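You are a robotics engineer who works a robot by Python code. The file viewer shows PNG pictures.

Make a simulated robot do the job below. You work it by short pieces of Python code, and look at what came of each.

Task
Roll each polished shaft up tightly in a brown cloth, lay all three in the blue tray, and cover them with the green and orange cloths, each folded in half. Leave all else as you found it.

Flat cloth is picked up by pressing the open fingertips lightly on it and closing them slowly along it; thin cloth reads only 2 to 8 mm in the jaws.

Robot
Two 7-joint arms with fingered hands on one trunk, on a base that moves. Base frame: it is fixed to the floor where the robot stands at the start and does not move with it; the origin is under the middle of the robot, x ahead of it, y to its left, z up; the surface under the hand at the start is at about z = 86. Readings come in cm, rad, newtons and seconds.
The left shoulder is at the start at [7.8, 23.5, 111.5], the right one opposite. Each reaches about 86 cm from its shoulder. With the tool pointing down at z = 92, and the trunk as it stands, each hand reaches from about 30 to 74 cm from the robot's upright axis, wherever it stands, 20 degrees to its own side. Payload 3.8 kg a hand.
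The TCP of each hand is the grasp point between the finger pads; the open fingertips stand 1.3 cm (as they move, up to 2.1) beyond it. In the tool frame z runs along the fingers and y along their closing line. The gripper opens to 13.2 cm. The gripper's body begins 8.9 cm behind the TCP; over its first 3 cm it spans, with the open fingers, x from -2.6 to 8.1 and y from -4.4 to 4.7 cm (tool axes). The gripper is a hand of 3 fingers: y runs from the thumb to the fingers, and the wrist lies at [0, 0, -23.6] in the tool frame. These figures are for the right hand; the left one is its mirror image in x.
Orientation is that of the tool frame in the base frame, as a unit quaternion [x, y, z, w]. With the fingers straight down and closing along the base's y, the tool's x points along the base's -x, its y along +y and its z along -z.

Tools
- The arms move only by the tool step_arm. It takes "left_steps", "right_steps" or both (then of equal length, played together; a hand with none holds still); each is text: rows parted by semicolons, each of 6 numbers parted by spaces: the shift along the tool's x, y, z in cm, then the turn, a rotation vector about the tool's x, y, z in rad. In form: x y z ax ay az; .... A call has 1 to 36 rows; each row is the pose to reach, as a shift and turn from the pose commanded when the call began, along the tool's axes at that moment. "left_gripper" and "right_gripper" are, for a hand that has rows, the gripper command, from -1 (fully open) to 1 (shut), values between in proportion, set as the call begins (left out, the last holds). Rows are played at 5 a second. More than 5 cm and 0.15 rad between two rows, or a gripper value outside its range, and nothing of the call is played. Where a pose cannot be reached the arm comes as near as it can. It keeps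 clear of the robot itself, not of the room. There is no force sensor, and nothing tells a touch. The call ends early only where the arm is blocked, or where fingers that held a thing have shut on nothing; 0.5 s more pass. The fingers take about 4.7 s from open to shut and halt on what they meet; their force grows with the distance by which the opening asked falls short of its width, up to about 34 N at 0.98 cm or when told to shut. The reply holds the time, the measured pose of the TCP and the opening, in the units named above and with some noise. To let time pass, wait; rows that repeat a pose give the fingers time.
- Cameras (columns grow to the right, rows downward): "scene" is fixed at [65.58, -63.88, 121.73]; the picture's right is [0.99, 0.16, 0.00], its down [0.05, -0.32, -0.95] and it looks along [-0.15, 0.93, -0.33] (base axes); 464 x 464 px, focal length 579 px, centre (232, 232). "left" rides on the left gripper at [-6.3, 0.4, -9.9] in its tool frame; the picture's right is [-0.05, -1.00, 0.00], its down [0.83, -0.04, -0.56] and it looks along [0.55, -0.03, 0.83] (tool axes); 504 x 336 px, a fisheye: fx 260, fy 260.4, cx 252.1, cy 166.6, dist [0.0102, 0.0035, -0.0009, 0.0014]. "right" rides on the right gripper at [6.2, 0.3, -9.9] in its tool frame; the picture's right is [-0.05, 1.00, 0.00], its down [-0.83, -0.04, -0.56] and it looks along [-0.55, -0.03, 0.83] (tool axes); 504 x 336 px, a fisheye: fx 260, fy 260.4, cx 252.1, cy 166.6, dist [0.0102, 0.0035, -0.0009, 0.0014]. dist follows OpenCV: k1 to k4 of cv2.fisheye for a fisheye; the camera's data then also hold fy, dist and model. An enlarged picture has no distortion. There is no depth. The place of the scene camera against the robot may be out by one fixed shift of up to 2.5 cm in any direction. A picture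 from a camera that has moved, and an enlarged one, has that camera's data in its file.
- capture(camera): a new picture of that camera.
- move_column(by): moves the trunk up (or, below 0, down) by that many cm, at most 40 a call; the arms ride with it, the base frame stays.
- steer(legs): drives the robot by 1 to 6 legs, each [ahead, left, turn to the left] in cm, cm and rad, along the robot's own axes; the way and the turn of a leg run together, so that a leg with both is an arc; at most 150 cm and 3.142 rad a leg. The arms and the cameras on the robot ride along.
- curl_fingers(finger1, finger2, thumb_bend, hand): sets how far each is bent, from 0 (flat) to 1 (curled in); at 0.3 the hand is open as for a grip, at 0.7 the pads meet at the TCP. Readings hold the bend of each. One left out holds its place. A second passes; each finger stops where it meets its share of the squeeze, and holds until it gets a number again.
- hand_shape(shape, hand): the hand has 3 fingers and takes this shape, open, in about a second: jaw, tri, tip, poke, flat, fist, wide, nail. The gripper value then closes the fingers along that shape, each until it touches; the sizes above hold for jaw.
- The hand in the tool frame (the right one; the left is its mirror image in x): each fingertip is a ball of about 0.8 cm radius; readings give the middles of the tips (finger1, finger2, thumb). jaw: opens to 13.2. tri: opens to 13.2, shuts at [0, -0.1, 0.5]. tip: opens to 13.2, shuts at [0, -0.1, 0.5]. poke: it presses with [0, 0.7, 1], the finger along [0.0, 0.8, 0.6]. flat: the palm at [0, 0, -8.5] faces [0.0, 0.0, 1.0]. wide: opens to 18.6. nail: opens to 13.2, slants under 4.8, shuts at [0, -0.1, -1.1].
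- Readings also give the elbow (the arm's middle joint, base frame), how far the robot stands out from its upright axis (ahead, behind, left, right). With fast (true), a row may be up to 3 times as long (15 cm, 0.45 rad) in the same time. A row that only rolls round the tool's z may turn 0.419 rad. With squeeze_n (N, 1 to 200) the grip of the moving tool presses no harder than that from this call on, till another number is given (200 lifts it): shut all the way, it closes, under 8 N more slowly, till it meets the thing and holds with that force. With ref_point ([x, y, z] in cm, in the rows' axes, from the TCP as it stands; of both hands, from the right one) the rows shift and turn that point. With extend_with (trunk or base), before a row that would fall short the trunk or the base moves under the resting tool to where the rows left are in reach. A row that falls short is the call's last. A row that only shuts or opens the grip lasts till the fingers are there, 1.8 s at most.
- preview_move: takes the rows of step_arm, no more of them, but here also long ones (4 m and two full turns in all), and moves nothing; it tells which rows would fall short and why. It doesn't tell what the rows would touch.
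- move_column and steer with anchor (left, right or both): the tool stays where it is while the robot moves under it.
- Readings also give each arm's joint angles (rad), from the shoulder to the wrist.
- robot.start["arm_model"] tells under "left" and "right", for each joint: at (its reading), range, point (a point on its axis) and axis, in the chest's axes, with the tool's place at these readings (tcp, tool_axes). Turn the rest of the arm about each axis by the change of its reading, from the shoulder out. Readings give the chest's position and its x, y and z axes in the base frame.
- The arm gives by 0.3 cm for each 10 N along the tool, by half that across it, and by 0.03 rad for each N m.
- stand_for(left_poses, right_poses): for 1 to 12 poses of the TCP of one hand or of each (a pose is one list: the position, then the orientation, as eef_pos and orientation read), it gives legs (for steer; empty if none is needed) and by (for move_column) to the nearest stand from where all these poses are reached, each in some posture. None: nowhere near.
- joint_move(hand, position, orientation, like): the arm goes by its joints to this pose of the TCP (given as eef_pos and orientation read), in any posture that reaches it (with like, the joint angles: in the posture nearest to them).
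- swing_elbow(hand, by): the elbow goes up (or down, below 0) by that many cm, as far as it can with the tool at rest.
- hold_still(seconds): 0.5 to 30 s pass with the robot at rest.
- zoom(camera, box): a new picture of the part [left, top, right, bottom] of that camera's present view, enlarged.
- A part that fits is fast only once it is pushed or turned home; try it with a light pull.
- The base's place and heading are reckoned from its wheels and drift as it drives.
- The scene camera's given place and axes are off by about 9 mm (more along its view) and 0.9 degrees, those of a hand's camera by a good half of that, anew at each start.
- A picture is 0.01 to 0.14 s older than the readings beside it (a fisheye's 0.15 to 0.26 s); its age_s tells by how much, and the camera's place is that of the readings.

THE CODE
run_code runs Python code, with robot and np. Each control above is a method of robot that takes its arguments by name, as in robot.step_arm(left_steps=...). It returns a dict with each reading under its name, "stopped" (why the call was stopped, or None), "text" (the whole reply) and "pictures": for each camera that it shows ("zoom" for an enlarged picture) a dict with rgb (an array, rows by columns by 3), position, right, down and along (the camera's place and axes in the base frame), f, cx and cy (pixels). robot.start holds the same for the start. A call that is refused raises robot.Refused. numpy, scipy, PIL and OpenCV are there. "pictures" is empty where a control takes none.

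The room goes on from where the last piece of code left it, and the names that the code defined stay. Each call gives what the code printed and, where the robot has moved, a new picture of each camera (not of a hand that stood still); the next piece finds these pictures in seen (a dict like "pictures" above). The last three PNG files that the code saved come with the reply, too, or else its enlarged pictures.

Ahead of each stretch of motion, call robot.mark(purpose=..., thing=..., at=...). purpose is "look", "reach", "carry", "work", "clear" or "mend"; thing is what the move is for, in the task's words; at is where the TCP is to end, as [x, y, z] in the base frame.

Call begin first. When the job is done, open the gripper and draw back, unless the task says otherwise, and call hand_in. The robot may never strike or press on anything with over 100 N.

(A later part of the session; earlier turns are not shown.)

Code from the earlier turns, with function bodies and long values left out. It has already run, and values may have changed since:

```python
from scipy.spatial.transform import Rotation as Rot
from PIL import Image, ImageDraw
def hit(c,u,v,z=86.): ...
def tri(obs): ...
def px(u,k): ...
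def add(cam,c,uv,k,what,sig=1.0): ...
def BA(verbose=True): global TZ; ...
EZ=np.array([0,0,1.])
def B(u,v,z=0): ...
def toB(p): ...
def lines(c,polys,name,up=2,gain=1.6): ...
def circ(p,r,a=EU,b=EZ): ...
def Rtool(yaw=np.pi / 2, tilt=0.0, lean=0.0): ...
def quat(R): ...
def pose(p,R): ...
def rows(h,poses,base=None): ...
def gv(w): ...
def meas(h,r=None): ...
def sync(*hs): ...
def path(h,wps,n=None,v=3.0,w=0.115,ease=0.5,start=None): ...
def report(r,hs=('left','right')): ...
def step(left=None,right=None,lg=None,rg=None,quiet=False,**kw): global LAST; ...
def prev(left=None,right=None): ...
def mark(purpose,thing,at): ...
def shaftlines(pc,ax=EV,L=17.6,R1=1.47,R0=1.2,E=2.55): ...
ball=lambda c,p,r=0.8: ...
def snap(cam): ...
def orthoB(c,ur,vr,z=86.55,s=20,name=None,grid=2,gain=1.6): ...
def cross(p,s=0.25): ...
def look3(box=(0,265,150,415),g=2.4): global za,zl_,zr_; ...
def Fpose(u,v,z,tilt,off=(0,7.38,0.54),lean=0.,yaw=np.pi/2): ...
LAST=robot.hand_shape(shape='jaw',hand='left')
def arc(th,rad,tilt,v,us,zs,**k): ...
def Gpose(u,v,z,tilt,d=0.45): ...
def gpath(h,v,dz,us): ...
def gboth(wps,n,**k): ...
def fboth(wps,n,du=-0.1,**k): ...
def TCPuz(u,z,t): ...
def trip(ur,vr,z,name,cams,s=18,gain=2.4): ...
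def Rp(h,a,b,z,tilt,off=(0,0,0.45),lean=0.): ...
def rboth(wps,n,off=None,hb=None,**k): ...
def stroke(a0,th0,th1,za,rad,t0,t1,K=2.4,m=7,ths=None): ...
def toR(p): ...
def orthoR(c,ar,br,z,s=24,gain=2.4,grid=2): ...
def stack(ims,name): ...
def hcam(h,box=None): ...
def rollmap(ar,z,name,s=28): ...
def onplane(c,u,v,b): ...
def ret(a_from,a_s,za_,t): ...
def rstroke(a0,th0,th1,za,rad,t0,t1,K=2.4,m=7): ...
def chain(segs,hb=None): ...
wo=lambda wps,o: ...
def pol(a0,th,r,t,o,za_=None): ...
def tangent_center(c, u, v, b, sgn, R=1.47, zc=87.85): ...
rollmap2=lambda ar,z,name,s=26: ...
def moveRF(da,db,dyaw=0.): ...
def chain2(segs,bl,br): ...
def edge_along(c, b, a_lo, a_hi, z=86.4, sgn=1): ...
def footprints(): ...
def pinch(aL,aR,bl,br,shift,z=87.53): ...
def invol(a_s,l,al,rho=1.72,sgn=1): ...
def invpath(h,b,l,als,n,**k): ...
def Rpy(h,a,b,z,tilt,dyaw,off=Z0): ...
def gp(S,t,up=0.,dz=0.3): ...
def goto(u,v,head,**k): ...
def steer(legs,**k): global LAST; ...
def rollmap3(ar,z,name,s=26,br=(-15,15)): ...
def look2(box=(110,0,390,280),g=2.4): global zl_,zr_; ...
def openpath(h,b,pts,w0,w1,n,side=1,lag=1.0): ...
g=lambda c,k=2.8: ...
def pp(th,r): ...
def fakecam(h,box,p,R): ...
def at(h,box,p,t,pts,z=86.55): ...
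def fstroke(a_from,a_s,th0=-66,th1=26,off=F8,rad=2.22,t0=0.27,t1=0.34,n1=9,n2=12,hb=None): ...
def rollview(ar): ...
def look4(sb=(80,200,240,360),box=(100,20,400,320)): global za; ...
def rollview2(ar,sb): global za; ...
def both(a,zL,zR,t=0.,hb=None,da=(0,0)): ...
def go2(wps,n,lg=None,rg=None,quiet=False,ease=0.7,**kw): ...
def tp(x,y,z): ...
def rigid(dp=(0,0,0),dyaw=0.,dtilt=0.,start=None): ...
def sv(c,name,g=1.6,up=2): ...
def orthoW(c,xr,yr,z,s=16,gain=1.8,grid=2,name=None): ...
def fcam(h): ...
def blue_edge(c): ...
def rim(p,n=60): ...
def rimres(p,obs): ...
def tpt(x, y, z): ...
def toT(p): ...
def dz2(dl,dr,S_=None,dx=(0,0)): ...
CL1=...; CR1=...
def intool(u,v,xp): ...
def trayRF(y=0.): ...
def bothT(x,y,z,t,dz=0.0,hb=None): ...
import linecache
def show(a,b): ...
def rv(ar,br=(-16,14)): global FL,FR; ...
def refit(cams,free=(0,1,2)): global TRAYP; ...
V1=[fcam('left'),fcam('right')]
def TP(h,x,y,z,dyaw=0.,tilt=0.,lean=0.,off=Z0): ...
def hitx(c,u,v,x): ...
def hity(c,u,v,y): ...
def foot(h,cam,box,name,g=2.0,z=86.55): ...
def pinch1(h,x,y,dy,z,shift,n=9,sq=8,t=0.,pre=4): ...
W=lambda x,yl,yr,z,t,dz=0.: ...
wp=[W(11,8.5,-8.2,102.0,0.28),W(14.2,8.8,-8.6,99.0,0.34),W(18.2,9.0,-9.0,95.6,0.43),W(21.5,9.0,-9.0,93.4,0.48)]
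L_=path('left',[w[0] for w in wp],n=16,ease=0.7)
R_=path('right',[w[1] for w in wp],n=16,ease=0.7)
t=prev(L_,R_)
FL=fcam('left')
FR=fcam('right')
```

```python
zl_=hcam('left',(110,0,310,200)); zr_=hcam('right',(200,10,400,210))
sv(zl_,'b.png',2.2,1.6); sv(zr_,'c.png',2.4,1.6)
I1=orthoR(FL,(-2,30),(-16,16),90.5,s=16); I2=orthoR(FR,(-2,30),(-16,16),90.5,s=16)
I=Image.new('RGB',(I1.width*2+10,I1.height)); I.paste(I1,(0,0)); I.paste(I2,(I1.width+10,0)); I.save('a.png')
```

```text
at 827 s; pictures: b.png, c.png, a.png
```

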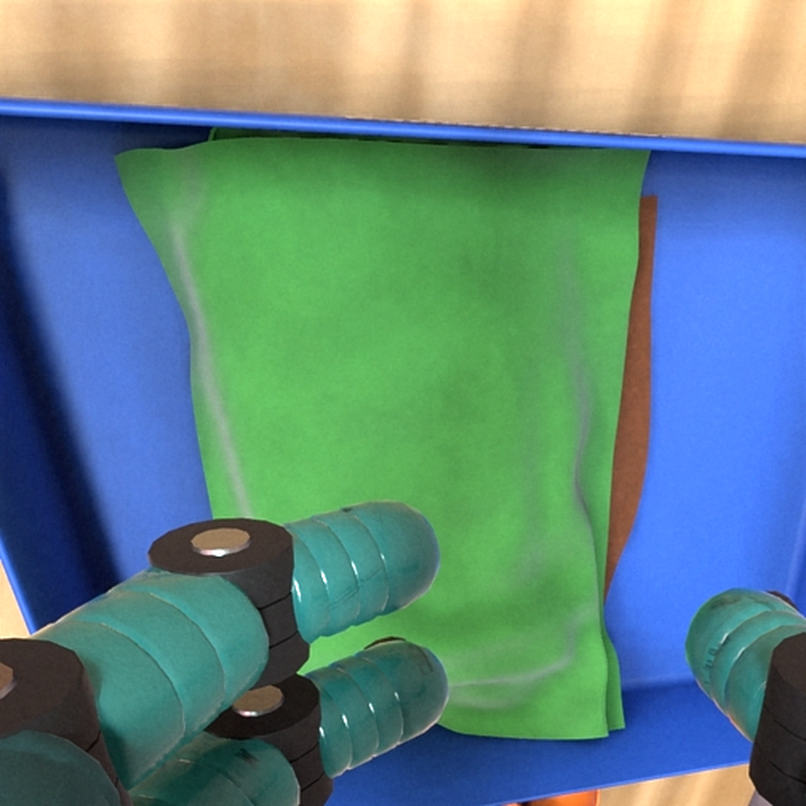

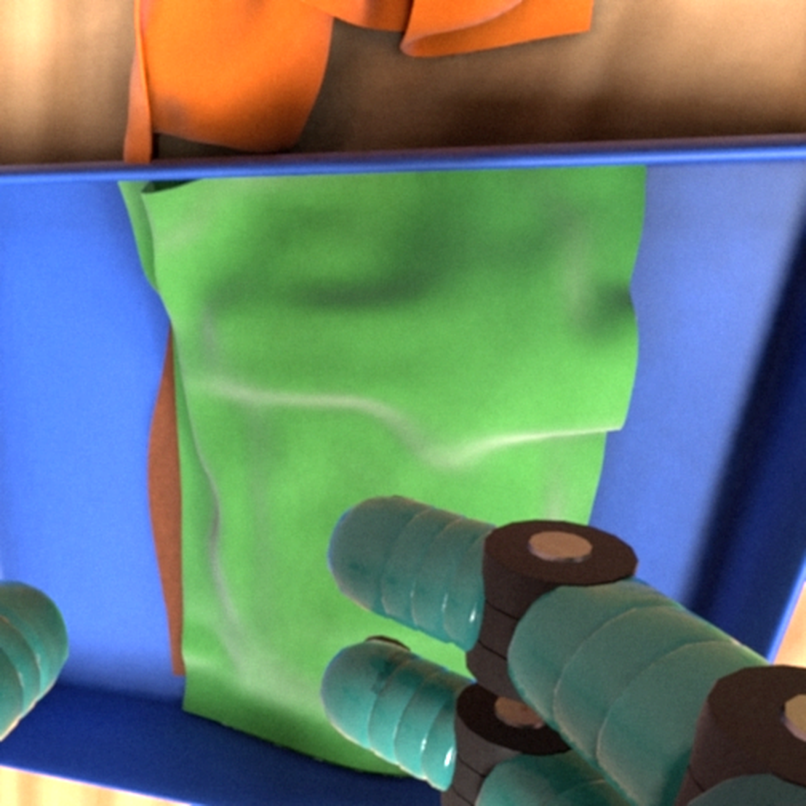

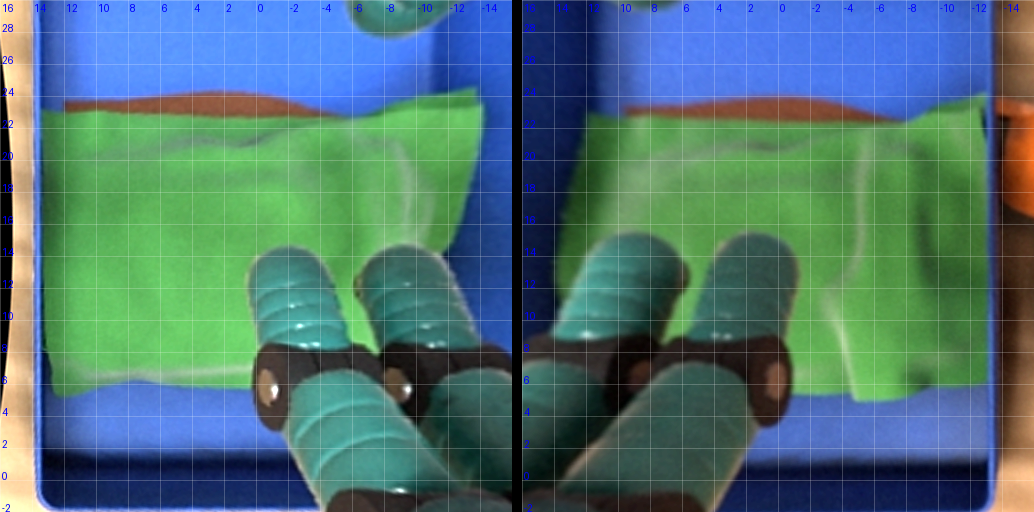

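```python
ks=sorted(int(k[4:]) for k in linecache.cache if k.startswith('code') and k[4:].isdigit())
print(ks[0],ks[-1],len(ks))
import re
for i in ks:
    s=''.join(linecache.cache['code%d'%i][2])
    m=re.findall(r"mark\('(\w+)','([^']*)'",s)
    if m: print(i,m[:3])
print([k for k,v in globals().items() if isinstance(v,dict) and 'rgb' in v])
```

```text
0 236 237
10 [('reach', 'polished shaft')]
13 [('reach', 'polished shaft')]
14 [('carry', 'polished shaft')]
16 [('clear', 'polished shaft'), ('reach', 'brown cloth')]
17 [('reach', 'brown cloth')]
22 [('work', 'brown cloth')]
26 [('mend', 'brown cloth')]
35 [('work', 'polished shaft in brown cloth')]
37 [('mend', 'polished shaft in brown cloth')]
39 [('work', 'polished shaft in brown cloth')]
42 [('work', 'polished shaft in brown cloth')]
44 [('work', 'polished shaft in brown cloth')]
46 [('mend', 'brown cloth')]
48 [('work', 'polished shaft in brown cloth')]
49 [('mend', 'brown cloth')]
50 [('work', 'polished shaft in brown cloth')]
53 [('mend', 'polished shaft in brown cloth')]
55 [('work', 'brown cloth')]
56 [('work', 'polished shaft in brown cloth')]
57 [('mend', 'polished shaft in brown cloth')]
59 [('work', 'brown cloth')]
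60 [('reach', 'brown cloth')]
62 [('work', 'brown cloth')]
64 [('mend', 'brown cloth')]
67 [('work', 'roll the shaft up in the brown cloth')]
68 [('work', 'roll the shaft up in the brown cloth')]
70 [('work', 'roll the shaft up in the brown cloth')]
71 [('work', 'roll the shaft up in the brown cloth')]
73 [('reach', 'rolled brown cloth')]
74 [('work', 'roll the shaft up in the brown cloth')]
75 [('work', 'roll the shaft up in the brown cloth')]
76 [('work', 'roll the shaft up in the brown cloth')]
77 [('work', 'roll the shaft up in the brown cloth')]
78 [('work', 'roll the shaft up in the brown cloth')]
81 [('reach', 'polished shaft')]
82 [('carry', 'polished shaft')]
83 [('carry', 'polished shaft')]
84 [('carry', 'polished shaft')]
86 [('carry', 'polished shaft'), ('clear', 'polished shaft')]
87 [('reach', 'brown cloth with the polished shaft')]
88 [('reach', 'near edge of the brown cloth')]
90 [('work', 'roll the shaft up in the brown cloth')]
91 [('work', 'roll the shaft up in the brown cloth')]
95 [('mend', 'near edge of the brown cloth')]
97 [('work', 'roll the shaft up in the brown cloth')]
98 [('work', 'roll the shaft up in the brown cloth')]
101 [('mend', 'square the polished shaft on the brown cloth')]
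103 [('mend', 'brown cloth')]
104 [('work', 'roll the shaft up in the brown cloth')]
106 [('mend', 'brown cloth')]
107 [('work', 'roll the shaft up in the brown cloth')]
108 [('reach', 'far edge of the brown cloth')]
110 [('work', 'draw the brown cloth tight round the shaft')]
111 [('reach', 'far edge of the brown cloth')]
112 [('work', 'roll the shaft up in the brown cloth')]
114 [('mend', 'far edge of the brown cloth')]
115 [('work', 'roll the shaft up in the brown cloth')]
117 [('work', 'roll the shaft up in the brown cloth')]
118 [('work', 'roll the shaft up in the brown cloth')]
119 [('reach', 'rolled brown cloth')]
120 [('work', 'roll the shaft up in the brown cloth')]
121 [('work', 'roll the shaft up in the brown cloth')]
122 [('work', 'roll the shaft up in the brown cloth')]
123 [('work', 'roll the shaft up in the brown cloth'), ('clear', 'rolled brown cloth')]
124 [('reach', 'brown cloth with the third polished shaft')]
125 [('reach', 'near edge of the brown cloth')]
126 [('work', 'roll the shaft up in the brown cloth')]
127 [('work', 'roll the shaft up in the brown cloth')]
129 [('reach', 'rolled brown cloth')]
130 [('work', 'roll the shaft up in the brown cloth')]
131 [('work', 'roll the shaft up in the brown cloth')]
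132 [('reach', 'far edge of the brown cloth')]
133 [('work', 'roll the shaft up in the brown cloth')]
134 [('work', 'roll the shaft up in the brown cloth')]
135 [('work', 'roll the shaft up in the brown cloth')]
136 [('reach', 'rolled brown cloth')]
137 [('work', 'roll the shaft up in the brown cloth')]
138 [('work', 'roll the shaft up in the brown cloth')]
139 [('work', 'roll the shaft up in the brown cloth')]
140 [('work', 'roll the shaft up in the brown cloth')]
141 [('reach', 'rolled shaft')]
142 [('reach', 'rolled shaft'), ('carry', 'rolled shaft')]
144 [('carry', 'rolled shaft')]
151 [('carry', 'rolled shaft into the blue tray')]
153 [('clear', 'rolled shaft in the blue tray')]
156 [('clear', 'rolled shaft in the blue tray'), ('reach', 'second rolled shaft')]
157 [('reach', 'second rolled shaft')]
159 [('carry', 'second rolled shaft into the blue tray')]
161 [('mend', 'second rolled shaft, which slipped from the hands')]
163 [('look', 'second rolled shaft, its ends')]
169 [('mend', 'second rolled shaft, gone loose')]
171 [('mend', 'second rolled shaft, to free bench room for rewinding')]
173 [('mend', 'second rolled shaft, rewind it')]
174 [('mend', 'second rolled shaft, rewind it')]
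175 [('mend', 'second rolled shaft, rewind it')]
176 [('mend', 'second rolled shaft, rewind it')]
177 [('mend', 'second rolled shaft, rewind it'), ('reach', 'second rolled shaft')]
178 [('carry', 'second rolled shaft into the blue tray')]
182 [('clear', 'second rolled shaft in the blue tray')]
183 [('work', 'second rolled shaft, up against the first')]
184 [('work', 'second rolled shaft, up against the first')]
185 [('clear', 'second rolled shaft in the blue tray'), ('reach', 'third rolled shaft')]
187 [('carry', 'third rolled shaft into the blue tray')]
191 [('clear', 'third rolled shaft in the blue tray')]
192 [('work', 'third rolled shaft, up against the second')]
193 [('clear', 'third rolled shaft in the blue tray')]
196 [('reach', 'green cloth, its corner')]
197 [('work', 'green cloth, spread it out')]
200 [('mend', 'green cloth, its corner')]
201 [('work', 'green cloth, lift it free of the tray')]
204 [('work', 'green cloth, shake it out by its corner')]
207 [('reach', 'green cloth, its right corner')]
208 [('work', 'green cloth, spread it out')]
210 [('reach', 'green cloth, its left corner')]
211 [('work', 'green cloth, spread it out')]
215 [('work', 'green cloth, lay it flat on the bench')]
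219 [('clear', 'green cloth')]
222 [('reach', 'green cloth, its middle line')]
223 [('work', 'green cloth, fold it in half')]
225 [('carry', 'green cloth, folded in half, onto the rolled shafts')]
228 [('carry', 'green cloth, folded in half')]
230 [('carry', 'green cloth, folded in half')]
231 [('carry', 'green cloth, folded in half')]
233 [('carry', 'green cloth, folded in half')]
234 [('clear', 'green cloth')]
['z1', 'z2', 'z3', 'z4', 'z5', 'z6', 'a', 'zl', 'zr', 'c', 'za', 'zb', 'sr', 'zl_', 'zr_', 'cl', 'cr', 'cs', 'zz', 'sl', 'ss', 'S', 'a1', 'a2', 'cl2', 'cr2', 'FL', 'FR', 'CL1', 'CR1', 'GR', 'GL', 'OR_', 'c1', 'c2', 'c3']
at 827 s; pictures: none, as the robot has not moved
```

```python
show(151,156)
sv(V1[0],'a.png',2.0,2); sv(V1[1],'b.png',2.4,2)
stack([orthoR(c,(3,28),(-15,15),87.2,s=20,gain=2.4) for c in V1],'c.png')
```

```text
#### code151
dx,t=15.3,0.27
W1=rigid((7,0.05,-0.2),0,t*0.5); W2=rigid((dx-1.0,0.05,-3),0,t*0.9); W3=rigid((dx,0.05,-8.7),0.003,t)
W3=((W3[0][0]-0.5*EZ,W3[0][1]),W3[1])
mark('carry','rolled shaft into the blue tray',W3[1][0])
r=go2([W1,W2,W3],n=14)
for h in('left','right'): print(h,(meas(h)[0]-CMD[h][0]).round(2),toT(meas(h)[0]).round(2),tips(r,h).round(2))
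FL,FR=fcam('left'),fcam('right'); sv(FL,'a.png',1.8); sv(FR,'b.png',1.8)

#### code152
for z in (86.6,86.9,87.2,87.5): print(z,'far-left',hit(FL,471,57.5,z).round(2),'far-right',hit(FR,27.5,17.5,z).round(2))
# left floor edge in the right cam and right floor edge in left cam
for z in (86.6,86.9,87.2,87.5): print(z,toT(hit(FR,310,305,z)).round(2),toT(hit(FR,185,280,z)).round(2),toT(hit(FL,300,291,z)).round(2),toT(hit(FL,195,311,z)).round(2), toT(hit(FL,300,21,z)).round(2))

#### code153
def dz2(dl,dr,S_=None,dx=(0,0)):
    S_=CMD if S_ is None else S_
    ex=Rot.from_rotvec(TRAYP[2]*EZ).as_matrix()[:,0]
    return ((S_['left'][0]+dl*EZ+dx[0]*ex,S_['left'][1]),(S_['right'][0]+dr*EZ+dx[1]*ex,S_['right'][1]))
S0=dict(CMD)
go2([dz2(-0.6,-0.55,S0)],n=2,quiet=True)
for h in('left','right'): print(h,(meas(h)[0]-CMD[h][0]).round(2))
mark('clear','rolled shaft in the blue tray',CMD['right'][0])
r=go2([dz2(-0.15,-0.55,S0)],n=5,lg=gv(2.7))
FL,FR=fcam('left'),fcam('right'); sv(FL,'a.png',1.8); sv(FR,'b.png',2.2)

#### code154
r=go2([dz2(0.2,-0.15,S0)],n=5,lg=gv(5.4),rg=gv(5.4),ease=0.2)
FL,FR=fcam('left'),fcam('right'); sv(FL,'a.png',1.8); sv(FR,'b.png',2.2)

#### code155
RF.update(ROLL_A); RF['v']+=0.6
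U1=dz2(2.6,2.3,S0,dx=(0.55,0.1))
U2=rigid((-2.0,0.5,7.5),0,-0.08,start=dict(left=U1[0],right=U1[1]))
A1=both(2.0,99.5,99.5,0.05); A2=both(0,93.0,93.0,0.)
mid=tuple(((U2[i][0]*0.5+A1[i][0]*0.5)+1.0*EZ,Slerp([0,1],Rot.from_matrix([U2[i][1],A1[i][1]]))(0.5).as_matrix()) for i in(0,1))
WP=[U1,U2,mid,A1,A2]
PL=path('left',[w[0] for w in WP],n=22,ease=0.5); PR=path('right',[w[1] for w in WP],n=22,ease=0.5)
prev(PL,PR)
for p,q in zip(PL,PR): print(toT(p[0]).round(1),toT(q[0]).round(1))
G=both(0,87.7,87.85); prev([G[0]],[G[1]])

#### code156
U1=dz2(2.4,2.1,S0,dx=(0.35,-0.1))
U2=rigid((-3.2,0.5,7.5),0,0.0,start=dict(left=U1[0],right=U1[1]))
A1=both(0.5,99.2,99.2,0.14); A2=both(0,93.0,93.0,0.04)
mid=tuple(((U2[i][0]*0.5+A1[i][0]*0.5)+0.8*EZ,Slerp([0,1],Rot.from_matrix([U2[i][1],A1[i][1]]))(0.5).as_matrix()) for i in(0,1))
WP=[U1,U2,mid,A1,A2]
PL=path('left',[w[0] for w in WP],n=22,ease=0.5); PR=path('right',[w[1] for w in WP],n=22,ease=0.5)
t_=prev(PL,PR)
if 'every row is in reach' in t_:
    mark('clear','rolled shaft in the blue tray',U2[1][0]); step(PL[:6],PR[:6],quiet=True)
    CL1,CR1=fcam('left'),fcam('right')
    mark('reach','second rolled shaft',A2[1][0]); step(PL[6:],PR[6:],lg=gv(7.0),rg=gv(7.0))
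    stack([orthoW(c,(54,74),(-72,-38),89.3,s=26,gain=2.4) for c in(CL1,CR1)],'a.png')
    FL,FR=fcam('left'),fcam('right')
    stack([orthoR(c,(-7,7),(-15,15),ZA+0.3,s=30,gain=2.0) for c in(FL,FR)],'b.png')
at 827 s; pictures: a.png, b.png, c.png
```

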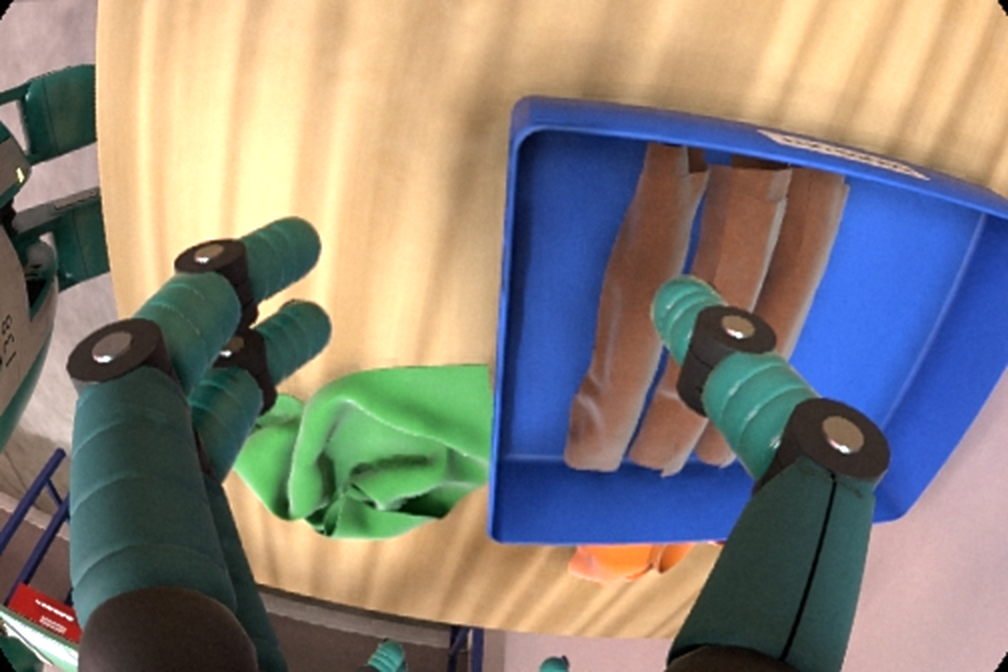

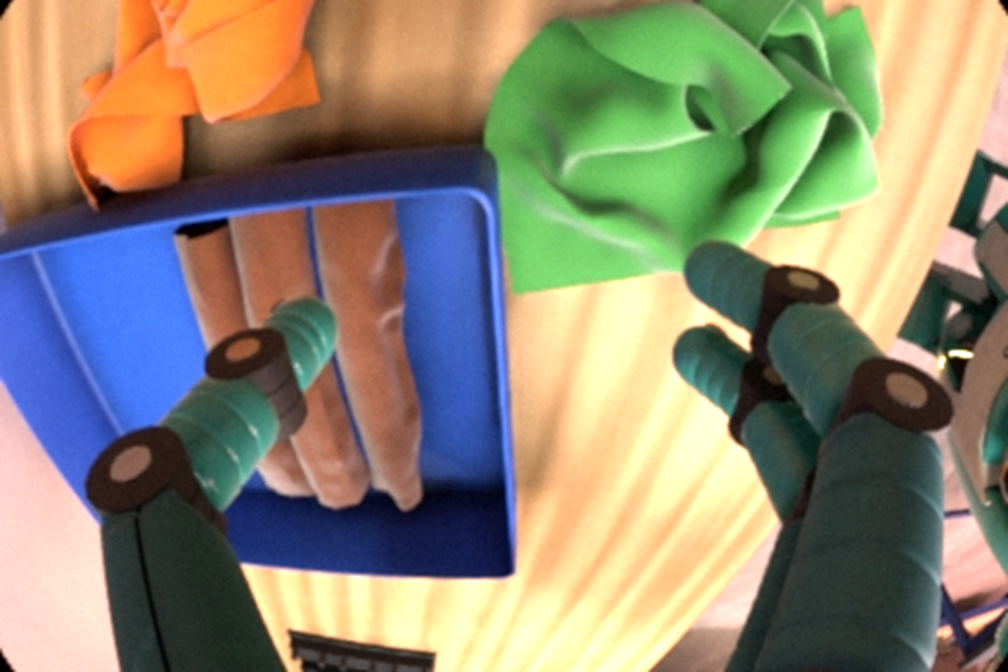

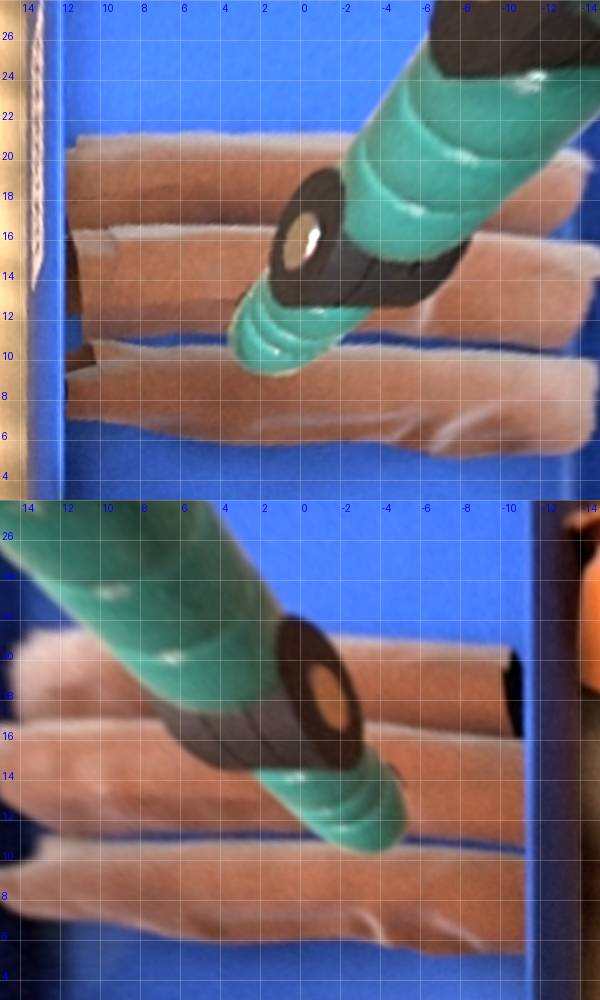

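```python
sv(CL1,'a.png',2.2,2); sv(CR1,'b.png',2.6,2)
for n in ['c1','c2','c3','cl','cr','cl2','cr2','a1','a2','sl','sr','ss','zz','za','zb','cs','c','a']:
    c_=globals()[n]; print(n,c_['rgb'].shape,np.round(c_['position'],1))
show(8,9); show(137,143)
```

```text
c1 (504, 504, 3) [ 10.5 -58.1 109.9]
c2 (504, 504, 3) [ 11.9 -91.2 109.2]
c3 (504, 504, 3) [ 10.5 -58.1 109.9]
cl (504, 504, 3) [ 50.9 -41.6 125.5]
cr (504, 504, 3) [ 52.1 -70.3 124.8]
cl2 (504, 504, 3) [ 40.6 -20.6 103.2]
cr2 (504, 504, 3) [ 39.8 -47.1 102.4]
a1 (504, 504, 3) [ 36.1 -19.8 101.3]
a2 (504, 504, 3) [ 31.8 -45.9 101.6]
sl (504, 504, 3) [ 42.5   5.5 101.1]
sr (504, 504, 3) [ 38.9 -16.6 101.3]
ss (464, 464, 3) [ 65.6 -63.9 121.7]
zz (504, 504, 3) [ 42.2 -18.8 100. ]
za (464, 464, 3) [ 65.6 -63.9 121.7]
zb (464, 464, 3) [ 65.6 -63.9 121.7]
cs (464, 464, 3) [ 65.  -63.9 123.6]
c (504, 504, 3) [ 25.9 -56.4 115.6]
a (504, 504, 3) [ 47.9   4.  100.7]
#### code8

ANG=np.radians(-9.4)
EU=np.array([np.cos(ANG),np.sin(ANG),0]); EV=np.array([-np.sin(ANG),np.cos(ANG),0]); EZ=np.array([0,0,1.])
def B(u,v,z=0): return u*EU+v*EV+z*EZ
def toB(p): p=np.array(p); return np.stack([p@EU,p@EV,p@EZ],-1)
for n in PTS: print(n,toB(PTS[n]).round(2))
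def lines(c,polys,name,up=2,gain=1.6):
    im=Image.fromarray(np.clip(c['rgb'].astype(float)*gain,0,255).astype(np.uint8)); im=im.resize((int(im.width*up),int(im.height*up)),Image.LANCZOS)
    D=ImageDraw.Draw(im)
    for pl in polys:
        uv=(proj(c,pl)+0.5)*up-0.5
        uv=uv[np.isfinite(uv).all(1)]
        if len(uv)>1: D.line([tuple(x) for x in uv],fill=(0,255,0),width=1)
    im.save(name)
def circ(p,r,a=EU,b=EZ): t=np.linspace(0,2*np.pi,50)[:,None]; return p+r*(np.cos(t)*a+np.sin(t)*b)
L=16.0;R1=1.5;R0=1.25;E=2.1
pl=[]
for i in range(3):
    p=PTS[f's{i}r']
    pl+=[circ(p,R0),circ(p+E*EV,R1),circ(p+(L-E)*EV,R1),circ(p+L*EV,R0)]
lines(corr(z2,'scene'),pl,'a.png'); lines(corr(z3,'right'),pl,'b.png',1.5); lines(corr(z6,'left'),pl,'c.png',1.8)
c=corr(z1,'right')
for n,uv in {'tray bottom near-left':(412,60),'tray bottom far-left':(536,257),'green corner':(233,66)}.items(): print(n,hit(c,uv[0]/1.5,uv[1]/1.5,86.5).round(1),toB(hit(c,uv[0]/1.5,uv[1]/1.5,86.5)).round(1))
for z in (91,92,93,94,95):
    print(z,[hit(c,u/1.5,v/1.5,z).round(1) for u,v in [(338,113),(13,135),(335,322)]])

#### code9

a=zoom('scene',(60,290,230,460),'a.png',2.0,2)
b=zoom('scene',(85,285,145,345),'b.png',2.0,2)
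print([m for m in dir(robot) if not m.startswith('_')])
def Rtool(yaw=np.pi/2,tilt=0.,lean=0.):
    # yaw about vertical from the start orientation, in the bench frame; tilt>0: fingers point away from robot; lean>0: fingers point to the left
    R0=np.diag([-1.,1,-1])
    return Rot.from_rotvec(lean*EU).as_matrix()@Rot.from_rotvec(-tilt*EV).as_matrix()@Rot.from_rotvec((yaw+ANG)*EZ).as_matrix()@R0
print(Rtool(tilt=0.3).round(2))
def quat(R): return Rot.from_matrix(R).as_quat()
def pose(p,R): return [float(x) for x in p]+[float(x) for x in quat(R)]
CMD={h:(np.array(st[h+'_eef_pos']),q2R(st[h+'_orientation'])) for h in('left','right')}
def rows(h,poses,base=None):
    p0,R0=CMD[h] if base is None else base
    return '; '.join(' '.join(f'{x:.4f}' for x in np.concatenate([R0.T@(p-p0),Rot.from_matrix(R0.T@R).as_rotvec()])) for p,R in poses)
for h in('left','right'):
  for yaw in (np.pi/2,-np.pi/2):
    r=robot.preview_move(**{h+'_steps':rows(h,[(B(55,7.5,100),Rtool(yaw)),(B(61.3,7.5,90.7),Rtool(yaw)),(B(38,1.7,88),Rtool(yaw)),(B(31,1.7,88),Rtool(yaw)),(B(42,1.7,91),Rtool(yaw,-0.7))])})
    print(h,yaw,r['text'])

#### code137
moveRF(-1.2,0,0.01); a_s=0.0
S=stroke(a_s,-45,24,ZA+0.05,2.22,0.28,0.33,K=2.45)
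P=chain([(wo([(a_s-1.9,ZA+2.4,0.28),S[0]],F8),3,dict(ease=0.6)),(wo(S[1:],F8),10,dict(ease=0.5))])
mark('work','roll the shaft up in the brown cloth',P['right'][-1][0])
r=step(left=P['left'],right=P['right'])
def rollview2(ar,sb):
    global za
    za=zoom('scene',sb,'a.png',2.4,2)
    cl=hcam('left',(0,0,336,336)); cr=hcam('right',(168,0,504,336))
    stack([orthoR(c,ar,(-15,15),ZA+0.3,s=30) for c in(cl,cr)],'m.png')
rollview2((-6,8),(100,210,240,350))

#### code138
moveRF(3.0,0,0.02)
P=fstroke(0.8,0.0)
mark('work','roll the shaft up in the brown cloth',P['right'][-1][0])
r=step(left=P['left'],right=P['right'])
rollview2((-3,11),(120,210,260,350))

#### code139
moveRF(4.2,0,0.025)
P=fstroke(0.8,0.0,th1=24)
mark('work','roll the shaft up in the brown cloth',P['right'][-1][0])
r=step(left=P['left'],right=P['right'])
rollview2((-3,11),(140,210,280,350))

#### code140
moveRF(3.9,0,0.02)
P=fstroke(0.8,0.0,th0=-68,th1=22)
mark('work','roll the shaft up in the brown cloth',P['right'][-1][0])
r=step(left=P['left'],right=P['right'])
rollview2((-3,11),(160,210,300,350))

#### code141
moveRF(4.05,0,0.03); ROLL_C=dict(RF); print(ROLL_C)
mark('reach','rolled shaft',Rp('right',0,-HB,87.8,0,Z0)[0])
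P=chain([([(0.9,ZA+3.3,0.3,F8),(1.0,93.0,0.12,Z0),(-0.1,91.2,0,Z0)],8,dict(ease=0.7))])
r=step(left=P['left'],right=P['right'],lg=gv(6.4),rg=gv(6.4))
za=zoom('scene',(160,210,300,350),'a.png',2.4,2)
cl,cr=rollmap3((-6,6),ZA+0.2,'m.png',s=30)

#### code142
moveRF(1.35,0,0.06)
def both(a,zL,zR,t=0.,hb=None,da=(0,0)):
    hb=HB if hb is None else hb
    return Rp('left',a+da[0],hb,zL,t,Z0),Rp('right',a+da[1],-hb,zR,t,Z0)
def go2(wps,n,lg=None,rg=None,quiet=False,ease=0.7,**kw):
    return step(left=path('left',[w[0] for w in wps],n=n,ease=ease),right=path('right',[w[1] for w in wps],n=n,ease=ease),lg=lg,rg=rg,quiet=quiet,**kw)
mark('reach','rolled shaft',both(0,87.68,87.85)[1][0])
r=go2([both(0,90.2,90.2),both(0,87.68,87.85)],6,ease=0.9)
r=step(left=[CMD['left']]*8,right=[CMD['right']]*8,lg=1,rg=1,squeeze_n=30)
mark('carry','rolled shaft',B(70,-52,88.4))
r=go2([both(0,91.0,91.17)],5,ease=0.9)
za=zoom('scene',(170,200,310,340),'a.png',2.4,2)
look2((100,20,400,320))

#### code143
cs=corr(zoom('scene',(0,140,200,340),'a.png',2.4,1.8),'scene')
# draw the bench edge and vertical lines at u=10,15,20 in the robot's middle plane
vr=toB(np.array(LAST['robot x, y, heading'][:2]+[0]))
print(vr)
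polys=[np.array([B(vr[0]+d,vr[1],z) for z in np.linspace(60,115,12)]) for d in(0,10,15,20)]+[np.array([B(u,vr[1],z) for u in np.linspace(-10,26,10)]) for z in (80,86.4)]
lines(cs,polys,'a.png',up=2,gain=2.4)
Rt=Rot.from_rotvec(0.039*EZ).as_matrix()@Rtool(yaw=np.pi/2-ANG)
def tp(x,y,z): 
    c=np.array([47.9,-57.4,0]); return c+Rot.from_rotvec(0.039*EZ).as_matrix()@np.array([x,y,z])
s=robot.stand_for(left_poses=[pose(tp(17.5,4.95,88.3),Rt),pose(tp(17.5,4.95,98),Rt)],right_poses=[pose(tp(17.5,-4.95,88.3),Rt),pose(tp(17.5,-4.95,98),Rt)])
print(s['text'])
at 827 s; pictures: a.png, b.png
```

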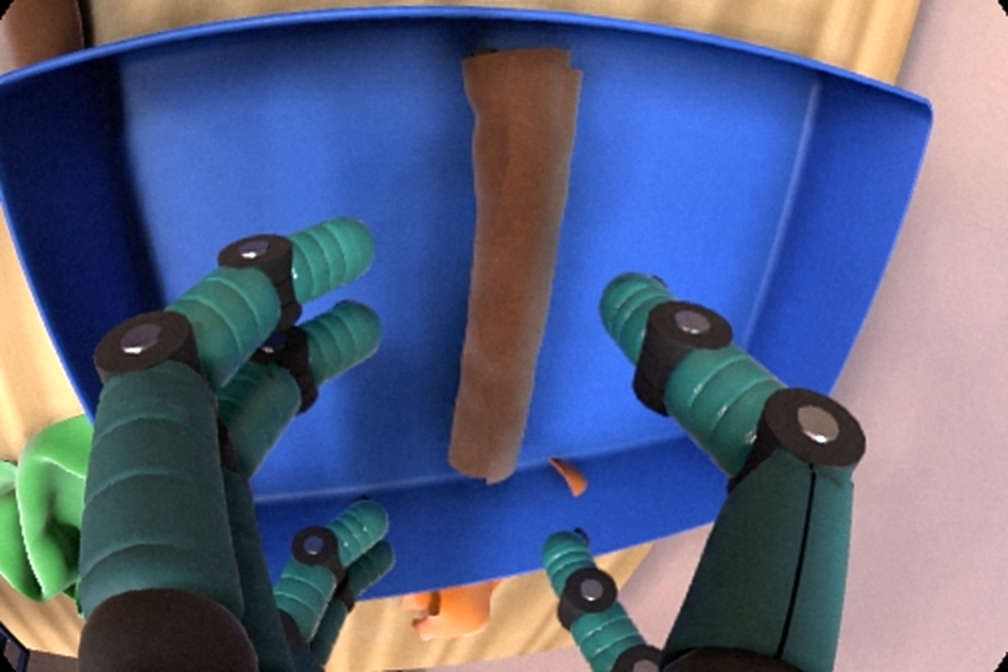

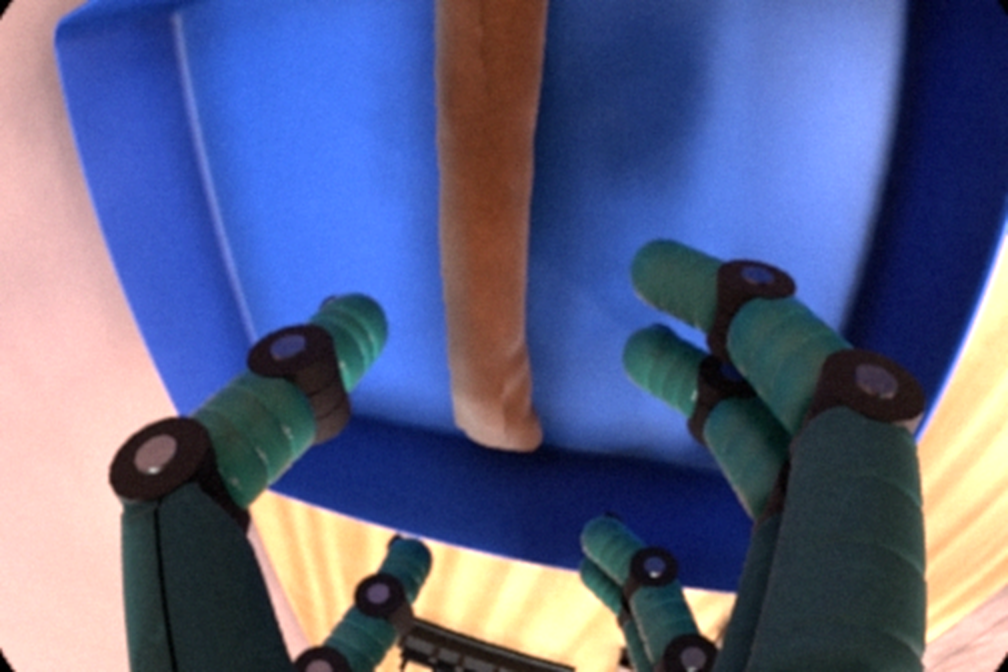

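```python
import time
def T3(ul,ur,k=1.6):
    p,e=tri([(zl_,ul[0]/k,ul[1]/k),(zr_,ur[0]/k,ur[1]/k)]); return toT(p).round(2),np.round(e,2)
print('flap left corner',T3((656,196),(174,674)))
print('green far-left',T3((650,152),(184,712)))
print('green far-right low',T3((623,728),(119,182)))
print('green far-right top',T3((607,736),(143,192)))
print('flap/green crossing',T3((606,610),(171,322)))
print(LAST['text'])
P=lambda h,x,y,z,t: pose(*TP(h,x,y,z,0,t))
s=robot.stand_for(left_poses=[P('left',23,8,88.5,0)],right_poses=[P('right',23,-8,88.5,0)]); print(s['text'])
_=prev([TP('left',23,8,88.5,0,0)],[TP('right',23,-8,88.5,0,0)])
```

```text
flap left corner (array([24.56, 11.79, 87.85]), array([0.24, 0.24]))
green far-left (array([23.59, 13.33, 89.17]), array([0.26, 0.26]))
green far-right low (array([ 23.9 , -12.97,  91.54]), array([0.2, 0.2]))
green far-right top (array([ 22.67, -12.7 ,  92.32]), array([0.21, 0.21]))
flap/green crossing (array([23.53, -7.37, 88.25]), array([0.32, 0.32]))
t: 826.8
left_eef_pos: [61.16, -47.23, 114.65]
left_orientation: [0.715, -0.681, 0.11, -0.112]
left_grip_width: 3.55
left_shape: jaw
left_bend: [0.59, 0.59, 0.59]
left_fingertips: [[-1.22, 2.64, 0.46], [1.14, 2.59, 0.59], [0.01, -2.69, 0.41]]
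left_joint angles: [2.423, 0.459, -1.515, 0.421, -1.375, 1.635, 0.497]
left_elbow: [28.0, -37.1, 126.1]
right_eef_pos: [62.15, -64.24, 114.97]
right_orientation: [0.717, -0.679, 0.11, -0.114]
right_grip_width: 3.66
right_shape: jaw
right_bend: [0.59, 0.59, 0.59]
right_fingertips: [[1.2, 2.54, 0.49], [-1.16, 2.66, 0.51], [-0.02, -2.72, 0.42]]
right_joint angles: [2.375, 0.559, -1.368, 0.522, 1.628, -1.669, -2.672]
right_elbow: [30.0, -76.72, 125.91]
left joints allow a turn about the tool's z of: [3.491, -2.443]
right joints allow a turn about the tool's z of: [5.585, -0.349]
trunk travel left (down, up): [-40.4, 7.7]
robot x, y, heading: [-7.9, -56.38, 0.039]
stands out: [75.0, 28.0, 30.0, 30.0]
chest position: [-4.62, -56.47, 110.59]
chest axes: [[0.9187, 0.0343, -0.3935], [-0.0373, 0.9993, 0.0002], [0.3933, 0.0145, 0.9193]]
legs: None
by: None
left hand would fall short: row 1 (row 1: the arm is stretched; short by 25.8 cm and 0.279 rad; no clear posture reaches the last pose from here; it does with the base 20.0 cm ahead and 0.0 to the left; with extend_with the robot looks for a place from which the rows are in reach)
right hand would fall short: row 1 (row 1: the arm is stretched; short by 23.6 cm and 0.262 rad; no clear posture reaches the last pose from here; it does with the base 20.0 cm ahead and 0.0 to the left; with extend_with the robot looks for a place from which the rows are in reach)
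at 827 s; pictures: scene
```

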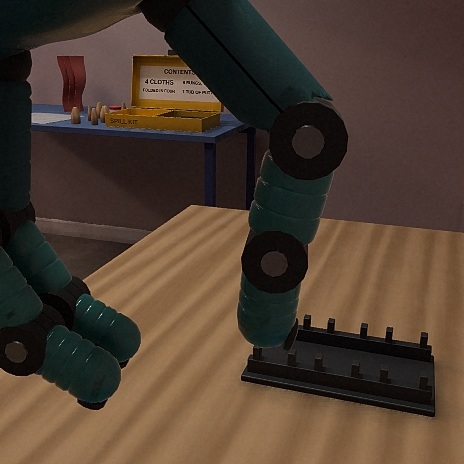

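```python
def sf(l=None,r=None):
    a={}
    if l: a['left_poses']=[pose(*p) for p in l]
    if r: a['right_poses']=[pose(*p) for p in r]
    s=robot.stand_for(**a); return s['text'].replace('\n',' | ')
for t in (0.1,0.2,0.3,0.4,0.5):
    print('both',t,sf([TP('left',23,8,88.8,0,t)],[TP('right',23,-8,88.8,0,t)]))
for x in (18,20,23,26):
    print('right',x,sf(None,[TP('right',x,0,88.5,0,0)]))
print('left',sf([TP('left',23,0,88.5,0,0)]))
print(robot.start['arm_model']['right'])
print({k:v for k,v in robot.start.items() if k in('chest position','chest axes','stands out','trunk travel left (down, up)')})
```

```text
both 0.1 legs: None | by: None
both 0.2 legs: [[15.0, 15.0, 0.0], [0.0, 0.0, -0.262]] | by: 0.0
both 0.3 legs: [[15.0, 15.0, 0.0]] | by: 0.0
both 0.4 legs: [[15.0, 15.0, 0.0], [0.0, 0.0, -0.262]] | by: 0.0
both 0.5 legs: [[15.0, 15.0, 0.0], [0.0, 0.0, -0.262]] | by: 0.0
right 18 legs: [[7.5, 7.5, 0.0], [0.0, 0.0, 0.524]] | by: 0.0
right 20 legs: [[15.0, 15.0, 0.0], [0.0, 0.0, 0.262]] | by: 0.0
right 23 legs: [[15.0, 15.0, 0.0], [0.0, 0.0, 0.262]] | by: 0.0
right 26 legs: [[15.0, 22.5, 0.0], [0.0, 0.0, 0.524]] | by: 0.0
left legs: [[7.5, 0.0, 0.0], [0.0, 0.0, -1.047]] | by: 0.0
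{'at': [1.8141, 1.22976, -0.80477, 2.08933, 1.91498, -1.897, -0.20892], 'range': [[-1.15192, 2.96706], [-0.40143, 2.56563], [-2.56563, 2.56563], [0.03491, 2.51327], [-2.86234, 2.86234], [-2.00713, 2.00713], [-3.00197, 3.00197]], 'point': [[2.0, -17.39, 0.0], [3.98, -23.54, 2.42], [9.59, -30.54, 6.04], [23.86, -44.93, 16.41], [26.44, -37.03, 21.92], [27.54, -18.32, 29.56], [29.71, -18.29, 24.51]], 'axis': [[0.0, -0.9553, 0.2955], [0.2409, -0.2868, -0.9272], [0.5804, -0.7231, 0.3745], [-0.7129, -0.2289, 0.6629], [0.0543, 0.9244, 0.3776], [0.8987, -0.2101, 0.385], [0.3949, 0.0054, -0.9187]], 'slides': [False, False, False, False, False, False, False], 'tcp': [36.87, -18.19, 7.85], 'tool_axes': [[-0.9187, 0.0028, -0.3949], [0.0004, 1.0, 0.0061], [0.3949, 0.0054, -0.9187]]}
{'trunk travel left (down, up)': [-40.6, 7.6], 'stands out': [55.0, 28.0, 52.0, 52.0], 'chest position': [3.15, -0.0, 110.68], 'chest axes': [[0.9201, 0.0, -0.3918], [0.0, 1.0, 0.0], [0.3918, 0.0, 0.9201]]}
at 827 s; pictures: scene
```

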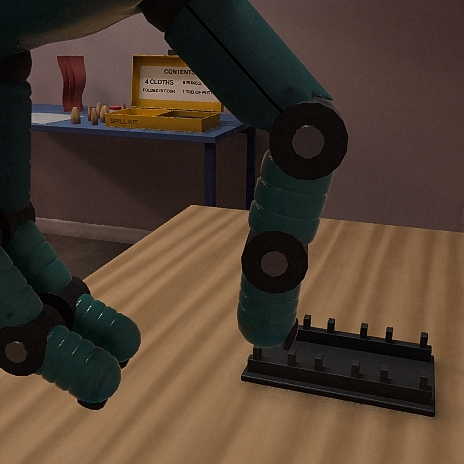

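```python
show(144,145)
def crop(c,box,up,g):
    im=Image.fromarray(np.clip(c['rgb'].astype(float)*g,0,255).astype(np.uint8)).crop(box); return im.resize((im.width*up,im.height*up),Image.LANCZOS)
A_=crop(V1[0],(0,0,130,336),3,2.2); B_=crop(V1[1],(374,0,504,336),3,2.8)
I=Image.new('RGB',(A_.width*2+10,A_.height)); I.paste(A_,(0,0)); I.paste(B_,(A_.width+10,0)); I.save('a.png')
print(V1[0]['position'],V1[1]['position'])
print(robot.start['text'][:3000])
```

```text
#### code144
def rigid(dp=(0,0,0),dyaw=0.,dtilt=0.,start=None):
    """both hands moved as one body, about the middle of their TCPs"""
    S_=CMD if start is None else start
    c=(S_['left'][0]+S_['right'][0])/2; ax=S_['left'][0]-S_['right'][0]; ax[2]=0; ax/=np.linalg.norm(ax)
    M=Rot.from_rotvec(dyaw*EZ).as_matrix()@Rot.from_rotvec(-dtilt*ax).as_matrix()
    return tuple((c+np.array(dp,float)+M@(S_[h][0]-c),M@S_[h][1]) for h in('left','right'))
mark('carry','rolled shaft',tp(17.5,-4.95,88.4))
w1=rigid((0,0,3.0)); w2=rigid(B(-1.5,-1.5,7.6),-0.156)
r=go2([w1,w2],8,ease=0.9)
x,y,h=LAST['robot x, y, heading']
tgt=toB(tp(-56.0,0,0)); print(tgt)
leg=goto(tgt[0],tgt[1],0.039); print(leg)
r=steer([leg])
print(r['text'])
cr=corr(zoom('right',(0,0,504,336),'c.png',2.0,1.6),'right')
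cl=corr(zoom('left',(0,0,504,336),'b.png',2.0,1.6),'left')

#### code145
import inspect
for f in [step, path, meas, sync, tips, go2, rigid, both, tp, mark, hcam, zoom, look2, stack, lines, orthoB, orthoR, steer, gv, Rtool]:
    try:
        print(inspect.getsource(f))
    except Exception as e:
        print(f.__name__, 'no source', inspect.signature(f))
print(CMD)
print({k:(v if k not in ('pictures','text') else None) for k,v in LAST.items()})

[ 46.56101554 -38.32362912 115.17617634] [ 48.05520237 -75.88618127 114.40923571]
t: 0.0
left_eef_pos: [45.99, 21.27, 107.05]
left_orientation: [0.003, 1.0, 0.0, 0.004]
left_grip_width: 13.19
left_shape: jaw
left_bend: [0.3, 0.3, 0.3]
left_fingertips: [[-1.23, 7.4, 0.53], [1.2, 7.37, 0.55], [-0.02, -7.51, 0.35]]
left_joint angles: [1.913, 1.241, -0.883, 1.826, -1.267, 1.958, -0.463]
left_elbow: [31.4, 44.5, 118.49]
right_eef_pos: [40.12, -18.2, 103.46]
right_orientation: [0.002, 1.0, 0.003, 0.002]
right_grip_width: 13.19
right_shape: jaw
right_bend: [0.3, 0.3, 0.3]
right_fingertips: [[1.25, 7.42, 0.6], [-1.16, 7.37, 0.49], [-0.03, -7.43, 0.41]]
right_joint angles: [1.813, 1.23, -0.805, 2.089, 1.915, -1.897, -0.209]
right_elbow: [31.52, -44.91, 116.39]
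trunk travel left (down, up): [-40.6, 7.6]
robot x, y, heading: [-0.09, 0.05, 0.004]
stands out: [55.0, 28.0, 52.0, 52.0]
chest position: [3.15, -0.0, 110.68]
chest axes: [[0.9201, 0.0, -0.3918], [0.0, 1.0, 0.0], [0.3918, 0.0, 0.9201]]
at 827 s; pictures: a.png
```

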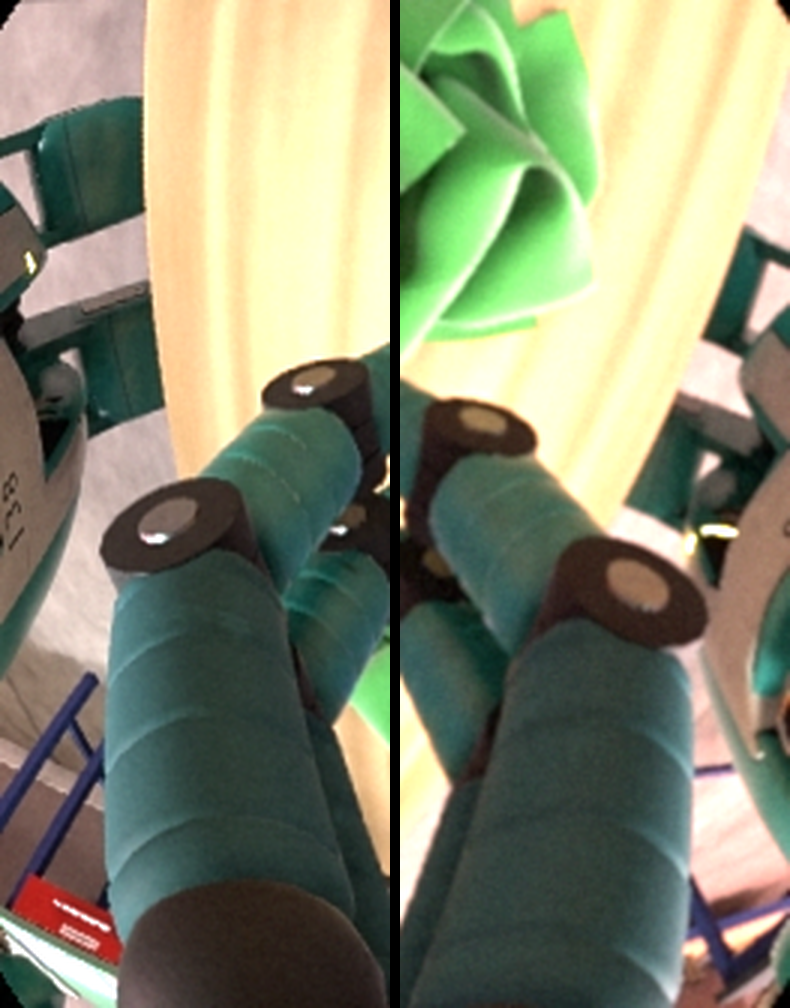

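```python
def RU(x,y): return (374+(x-400)/3,y/3)
def LU(x,y): return (x/3,y/3)
bx,by,bh=-8.3,-56.2,0.04
def rob(p): 
    d=np.array(p)-np.array([bx,by,0]); return d@Rot.from_rotvec(bh*EZ).as_matrix()
for n,l,r_ in [('8',(11,487),(789,530)),('plate tip',(44,440),(748,478))]:
    p,e=tri([(V1[0],*LU(*l)),(V1[1],*RU(*r_))]); print(n,rob(p).round(1),np.round(e,2))
# overlay: circles of radius 10,15,20,25 round the robot axis at bench height, and the bench edge
t=np.linspace(-1.6,1.6,60)
for k,c in enumerate(V1):
    polys=[np.stack([bx+r*np.cos(t),by+r*np.sin(t),np.full(60,85.0)],1) for r in (10,15,20)]
    lines(c,polys,'ab'[k]+'.png',2,2.2)
print(toB(hit(V1[0],50,80,86.4)),toB(hit(V1[0],58,150,86.4)),toB(hit(V1[1],*RU(690,370),86.4)))
s0=robot.start['pictures']; print({k:np.round(v['position'],1) for k,v in s0.items()})
A_=crop(s0['left'],(0,0,504,336),1,2.0); B_=crop(s0['right'],(0,0,504,336),1,2.4)
I=Image.new('RGB',(A_.width*2+10,A_.height)); I.paste(A_,(0,0)); I.paste(B_,(A_.width+10,0)); I.save('c.png')
```

```text
8 [15.8 -3.3 90.6] [0.17 0.17]
plate tip [14.2 -3.3 85.5] [0.11 0.11]
[ 27.22017469 -43.00633638  86.4       ] [ 27.34740863 -54.51436846  86.4       ] [ 26.66675702 -61.96627249  86.4       ]
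{'scene': array([ 65.6, -63.9, 121.7]), 'right': array([ 33.9, -17.9, 113.3]), 'left': array([ 52.1,  21.6, 117. ])}
at 827 s; pictures: a.png, b.png, c.png
```

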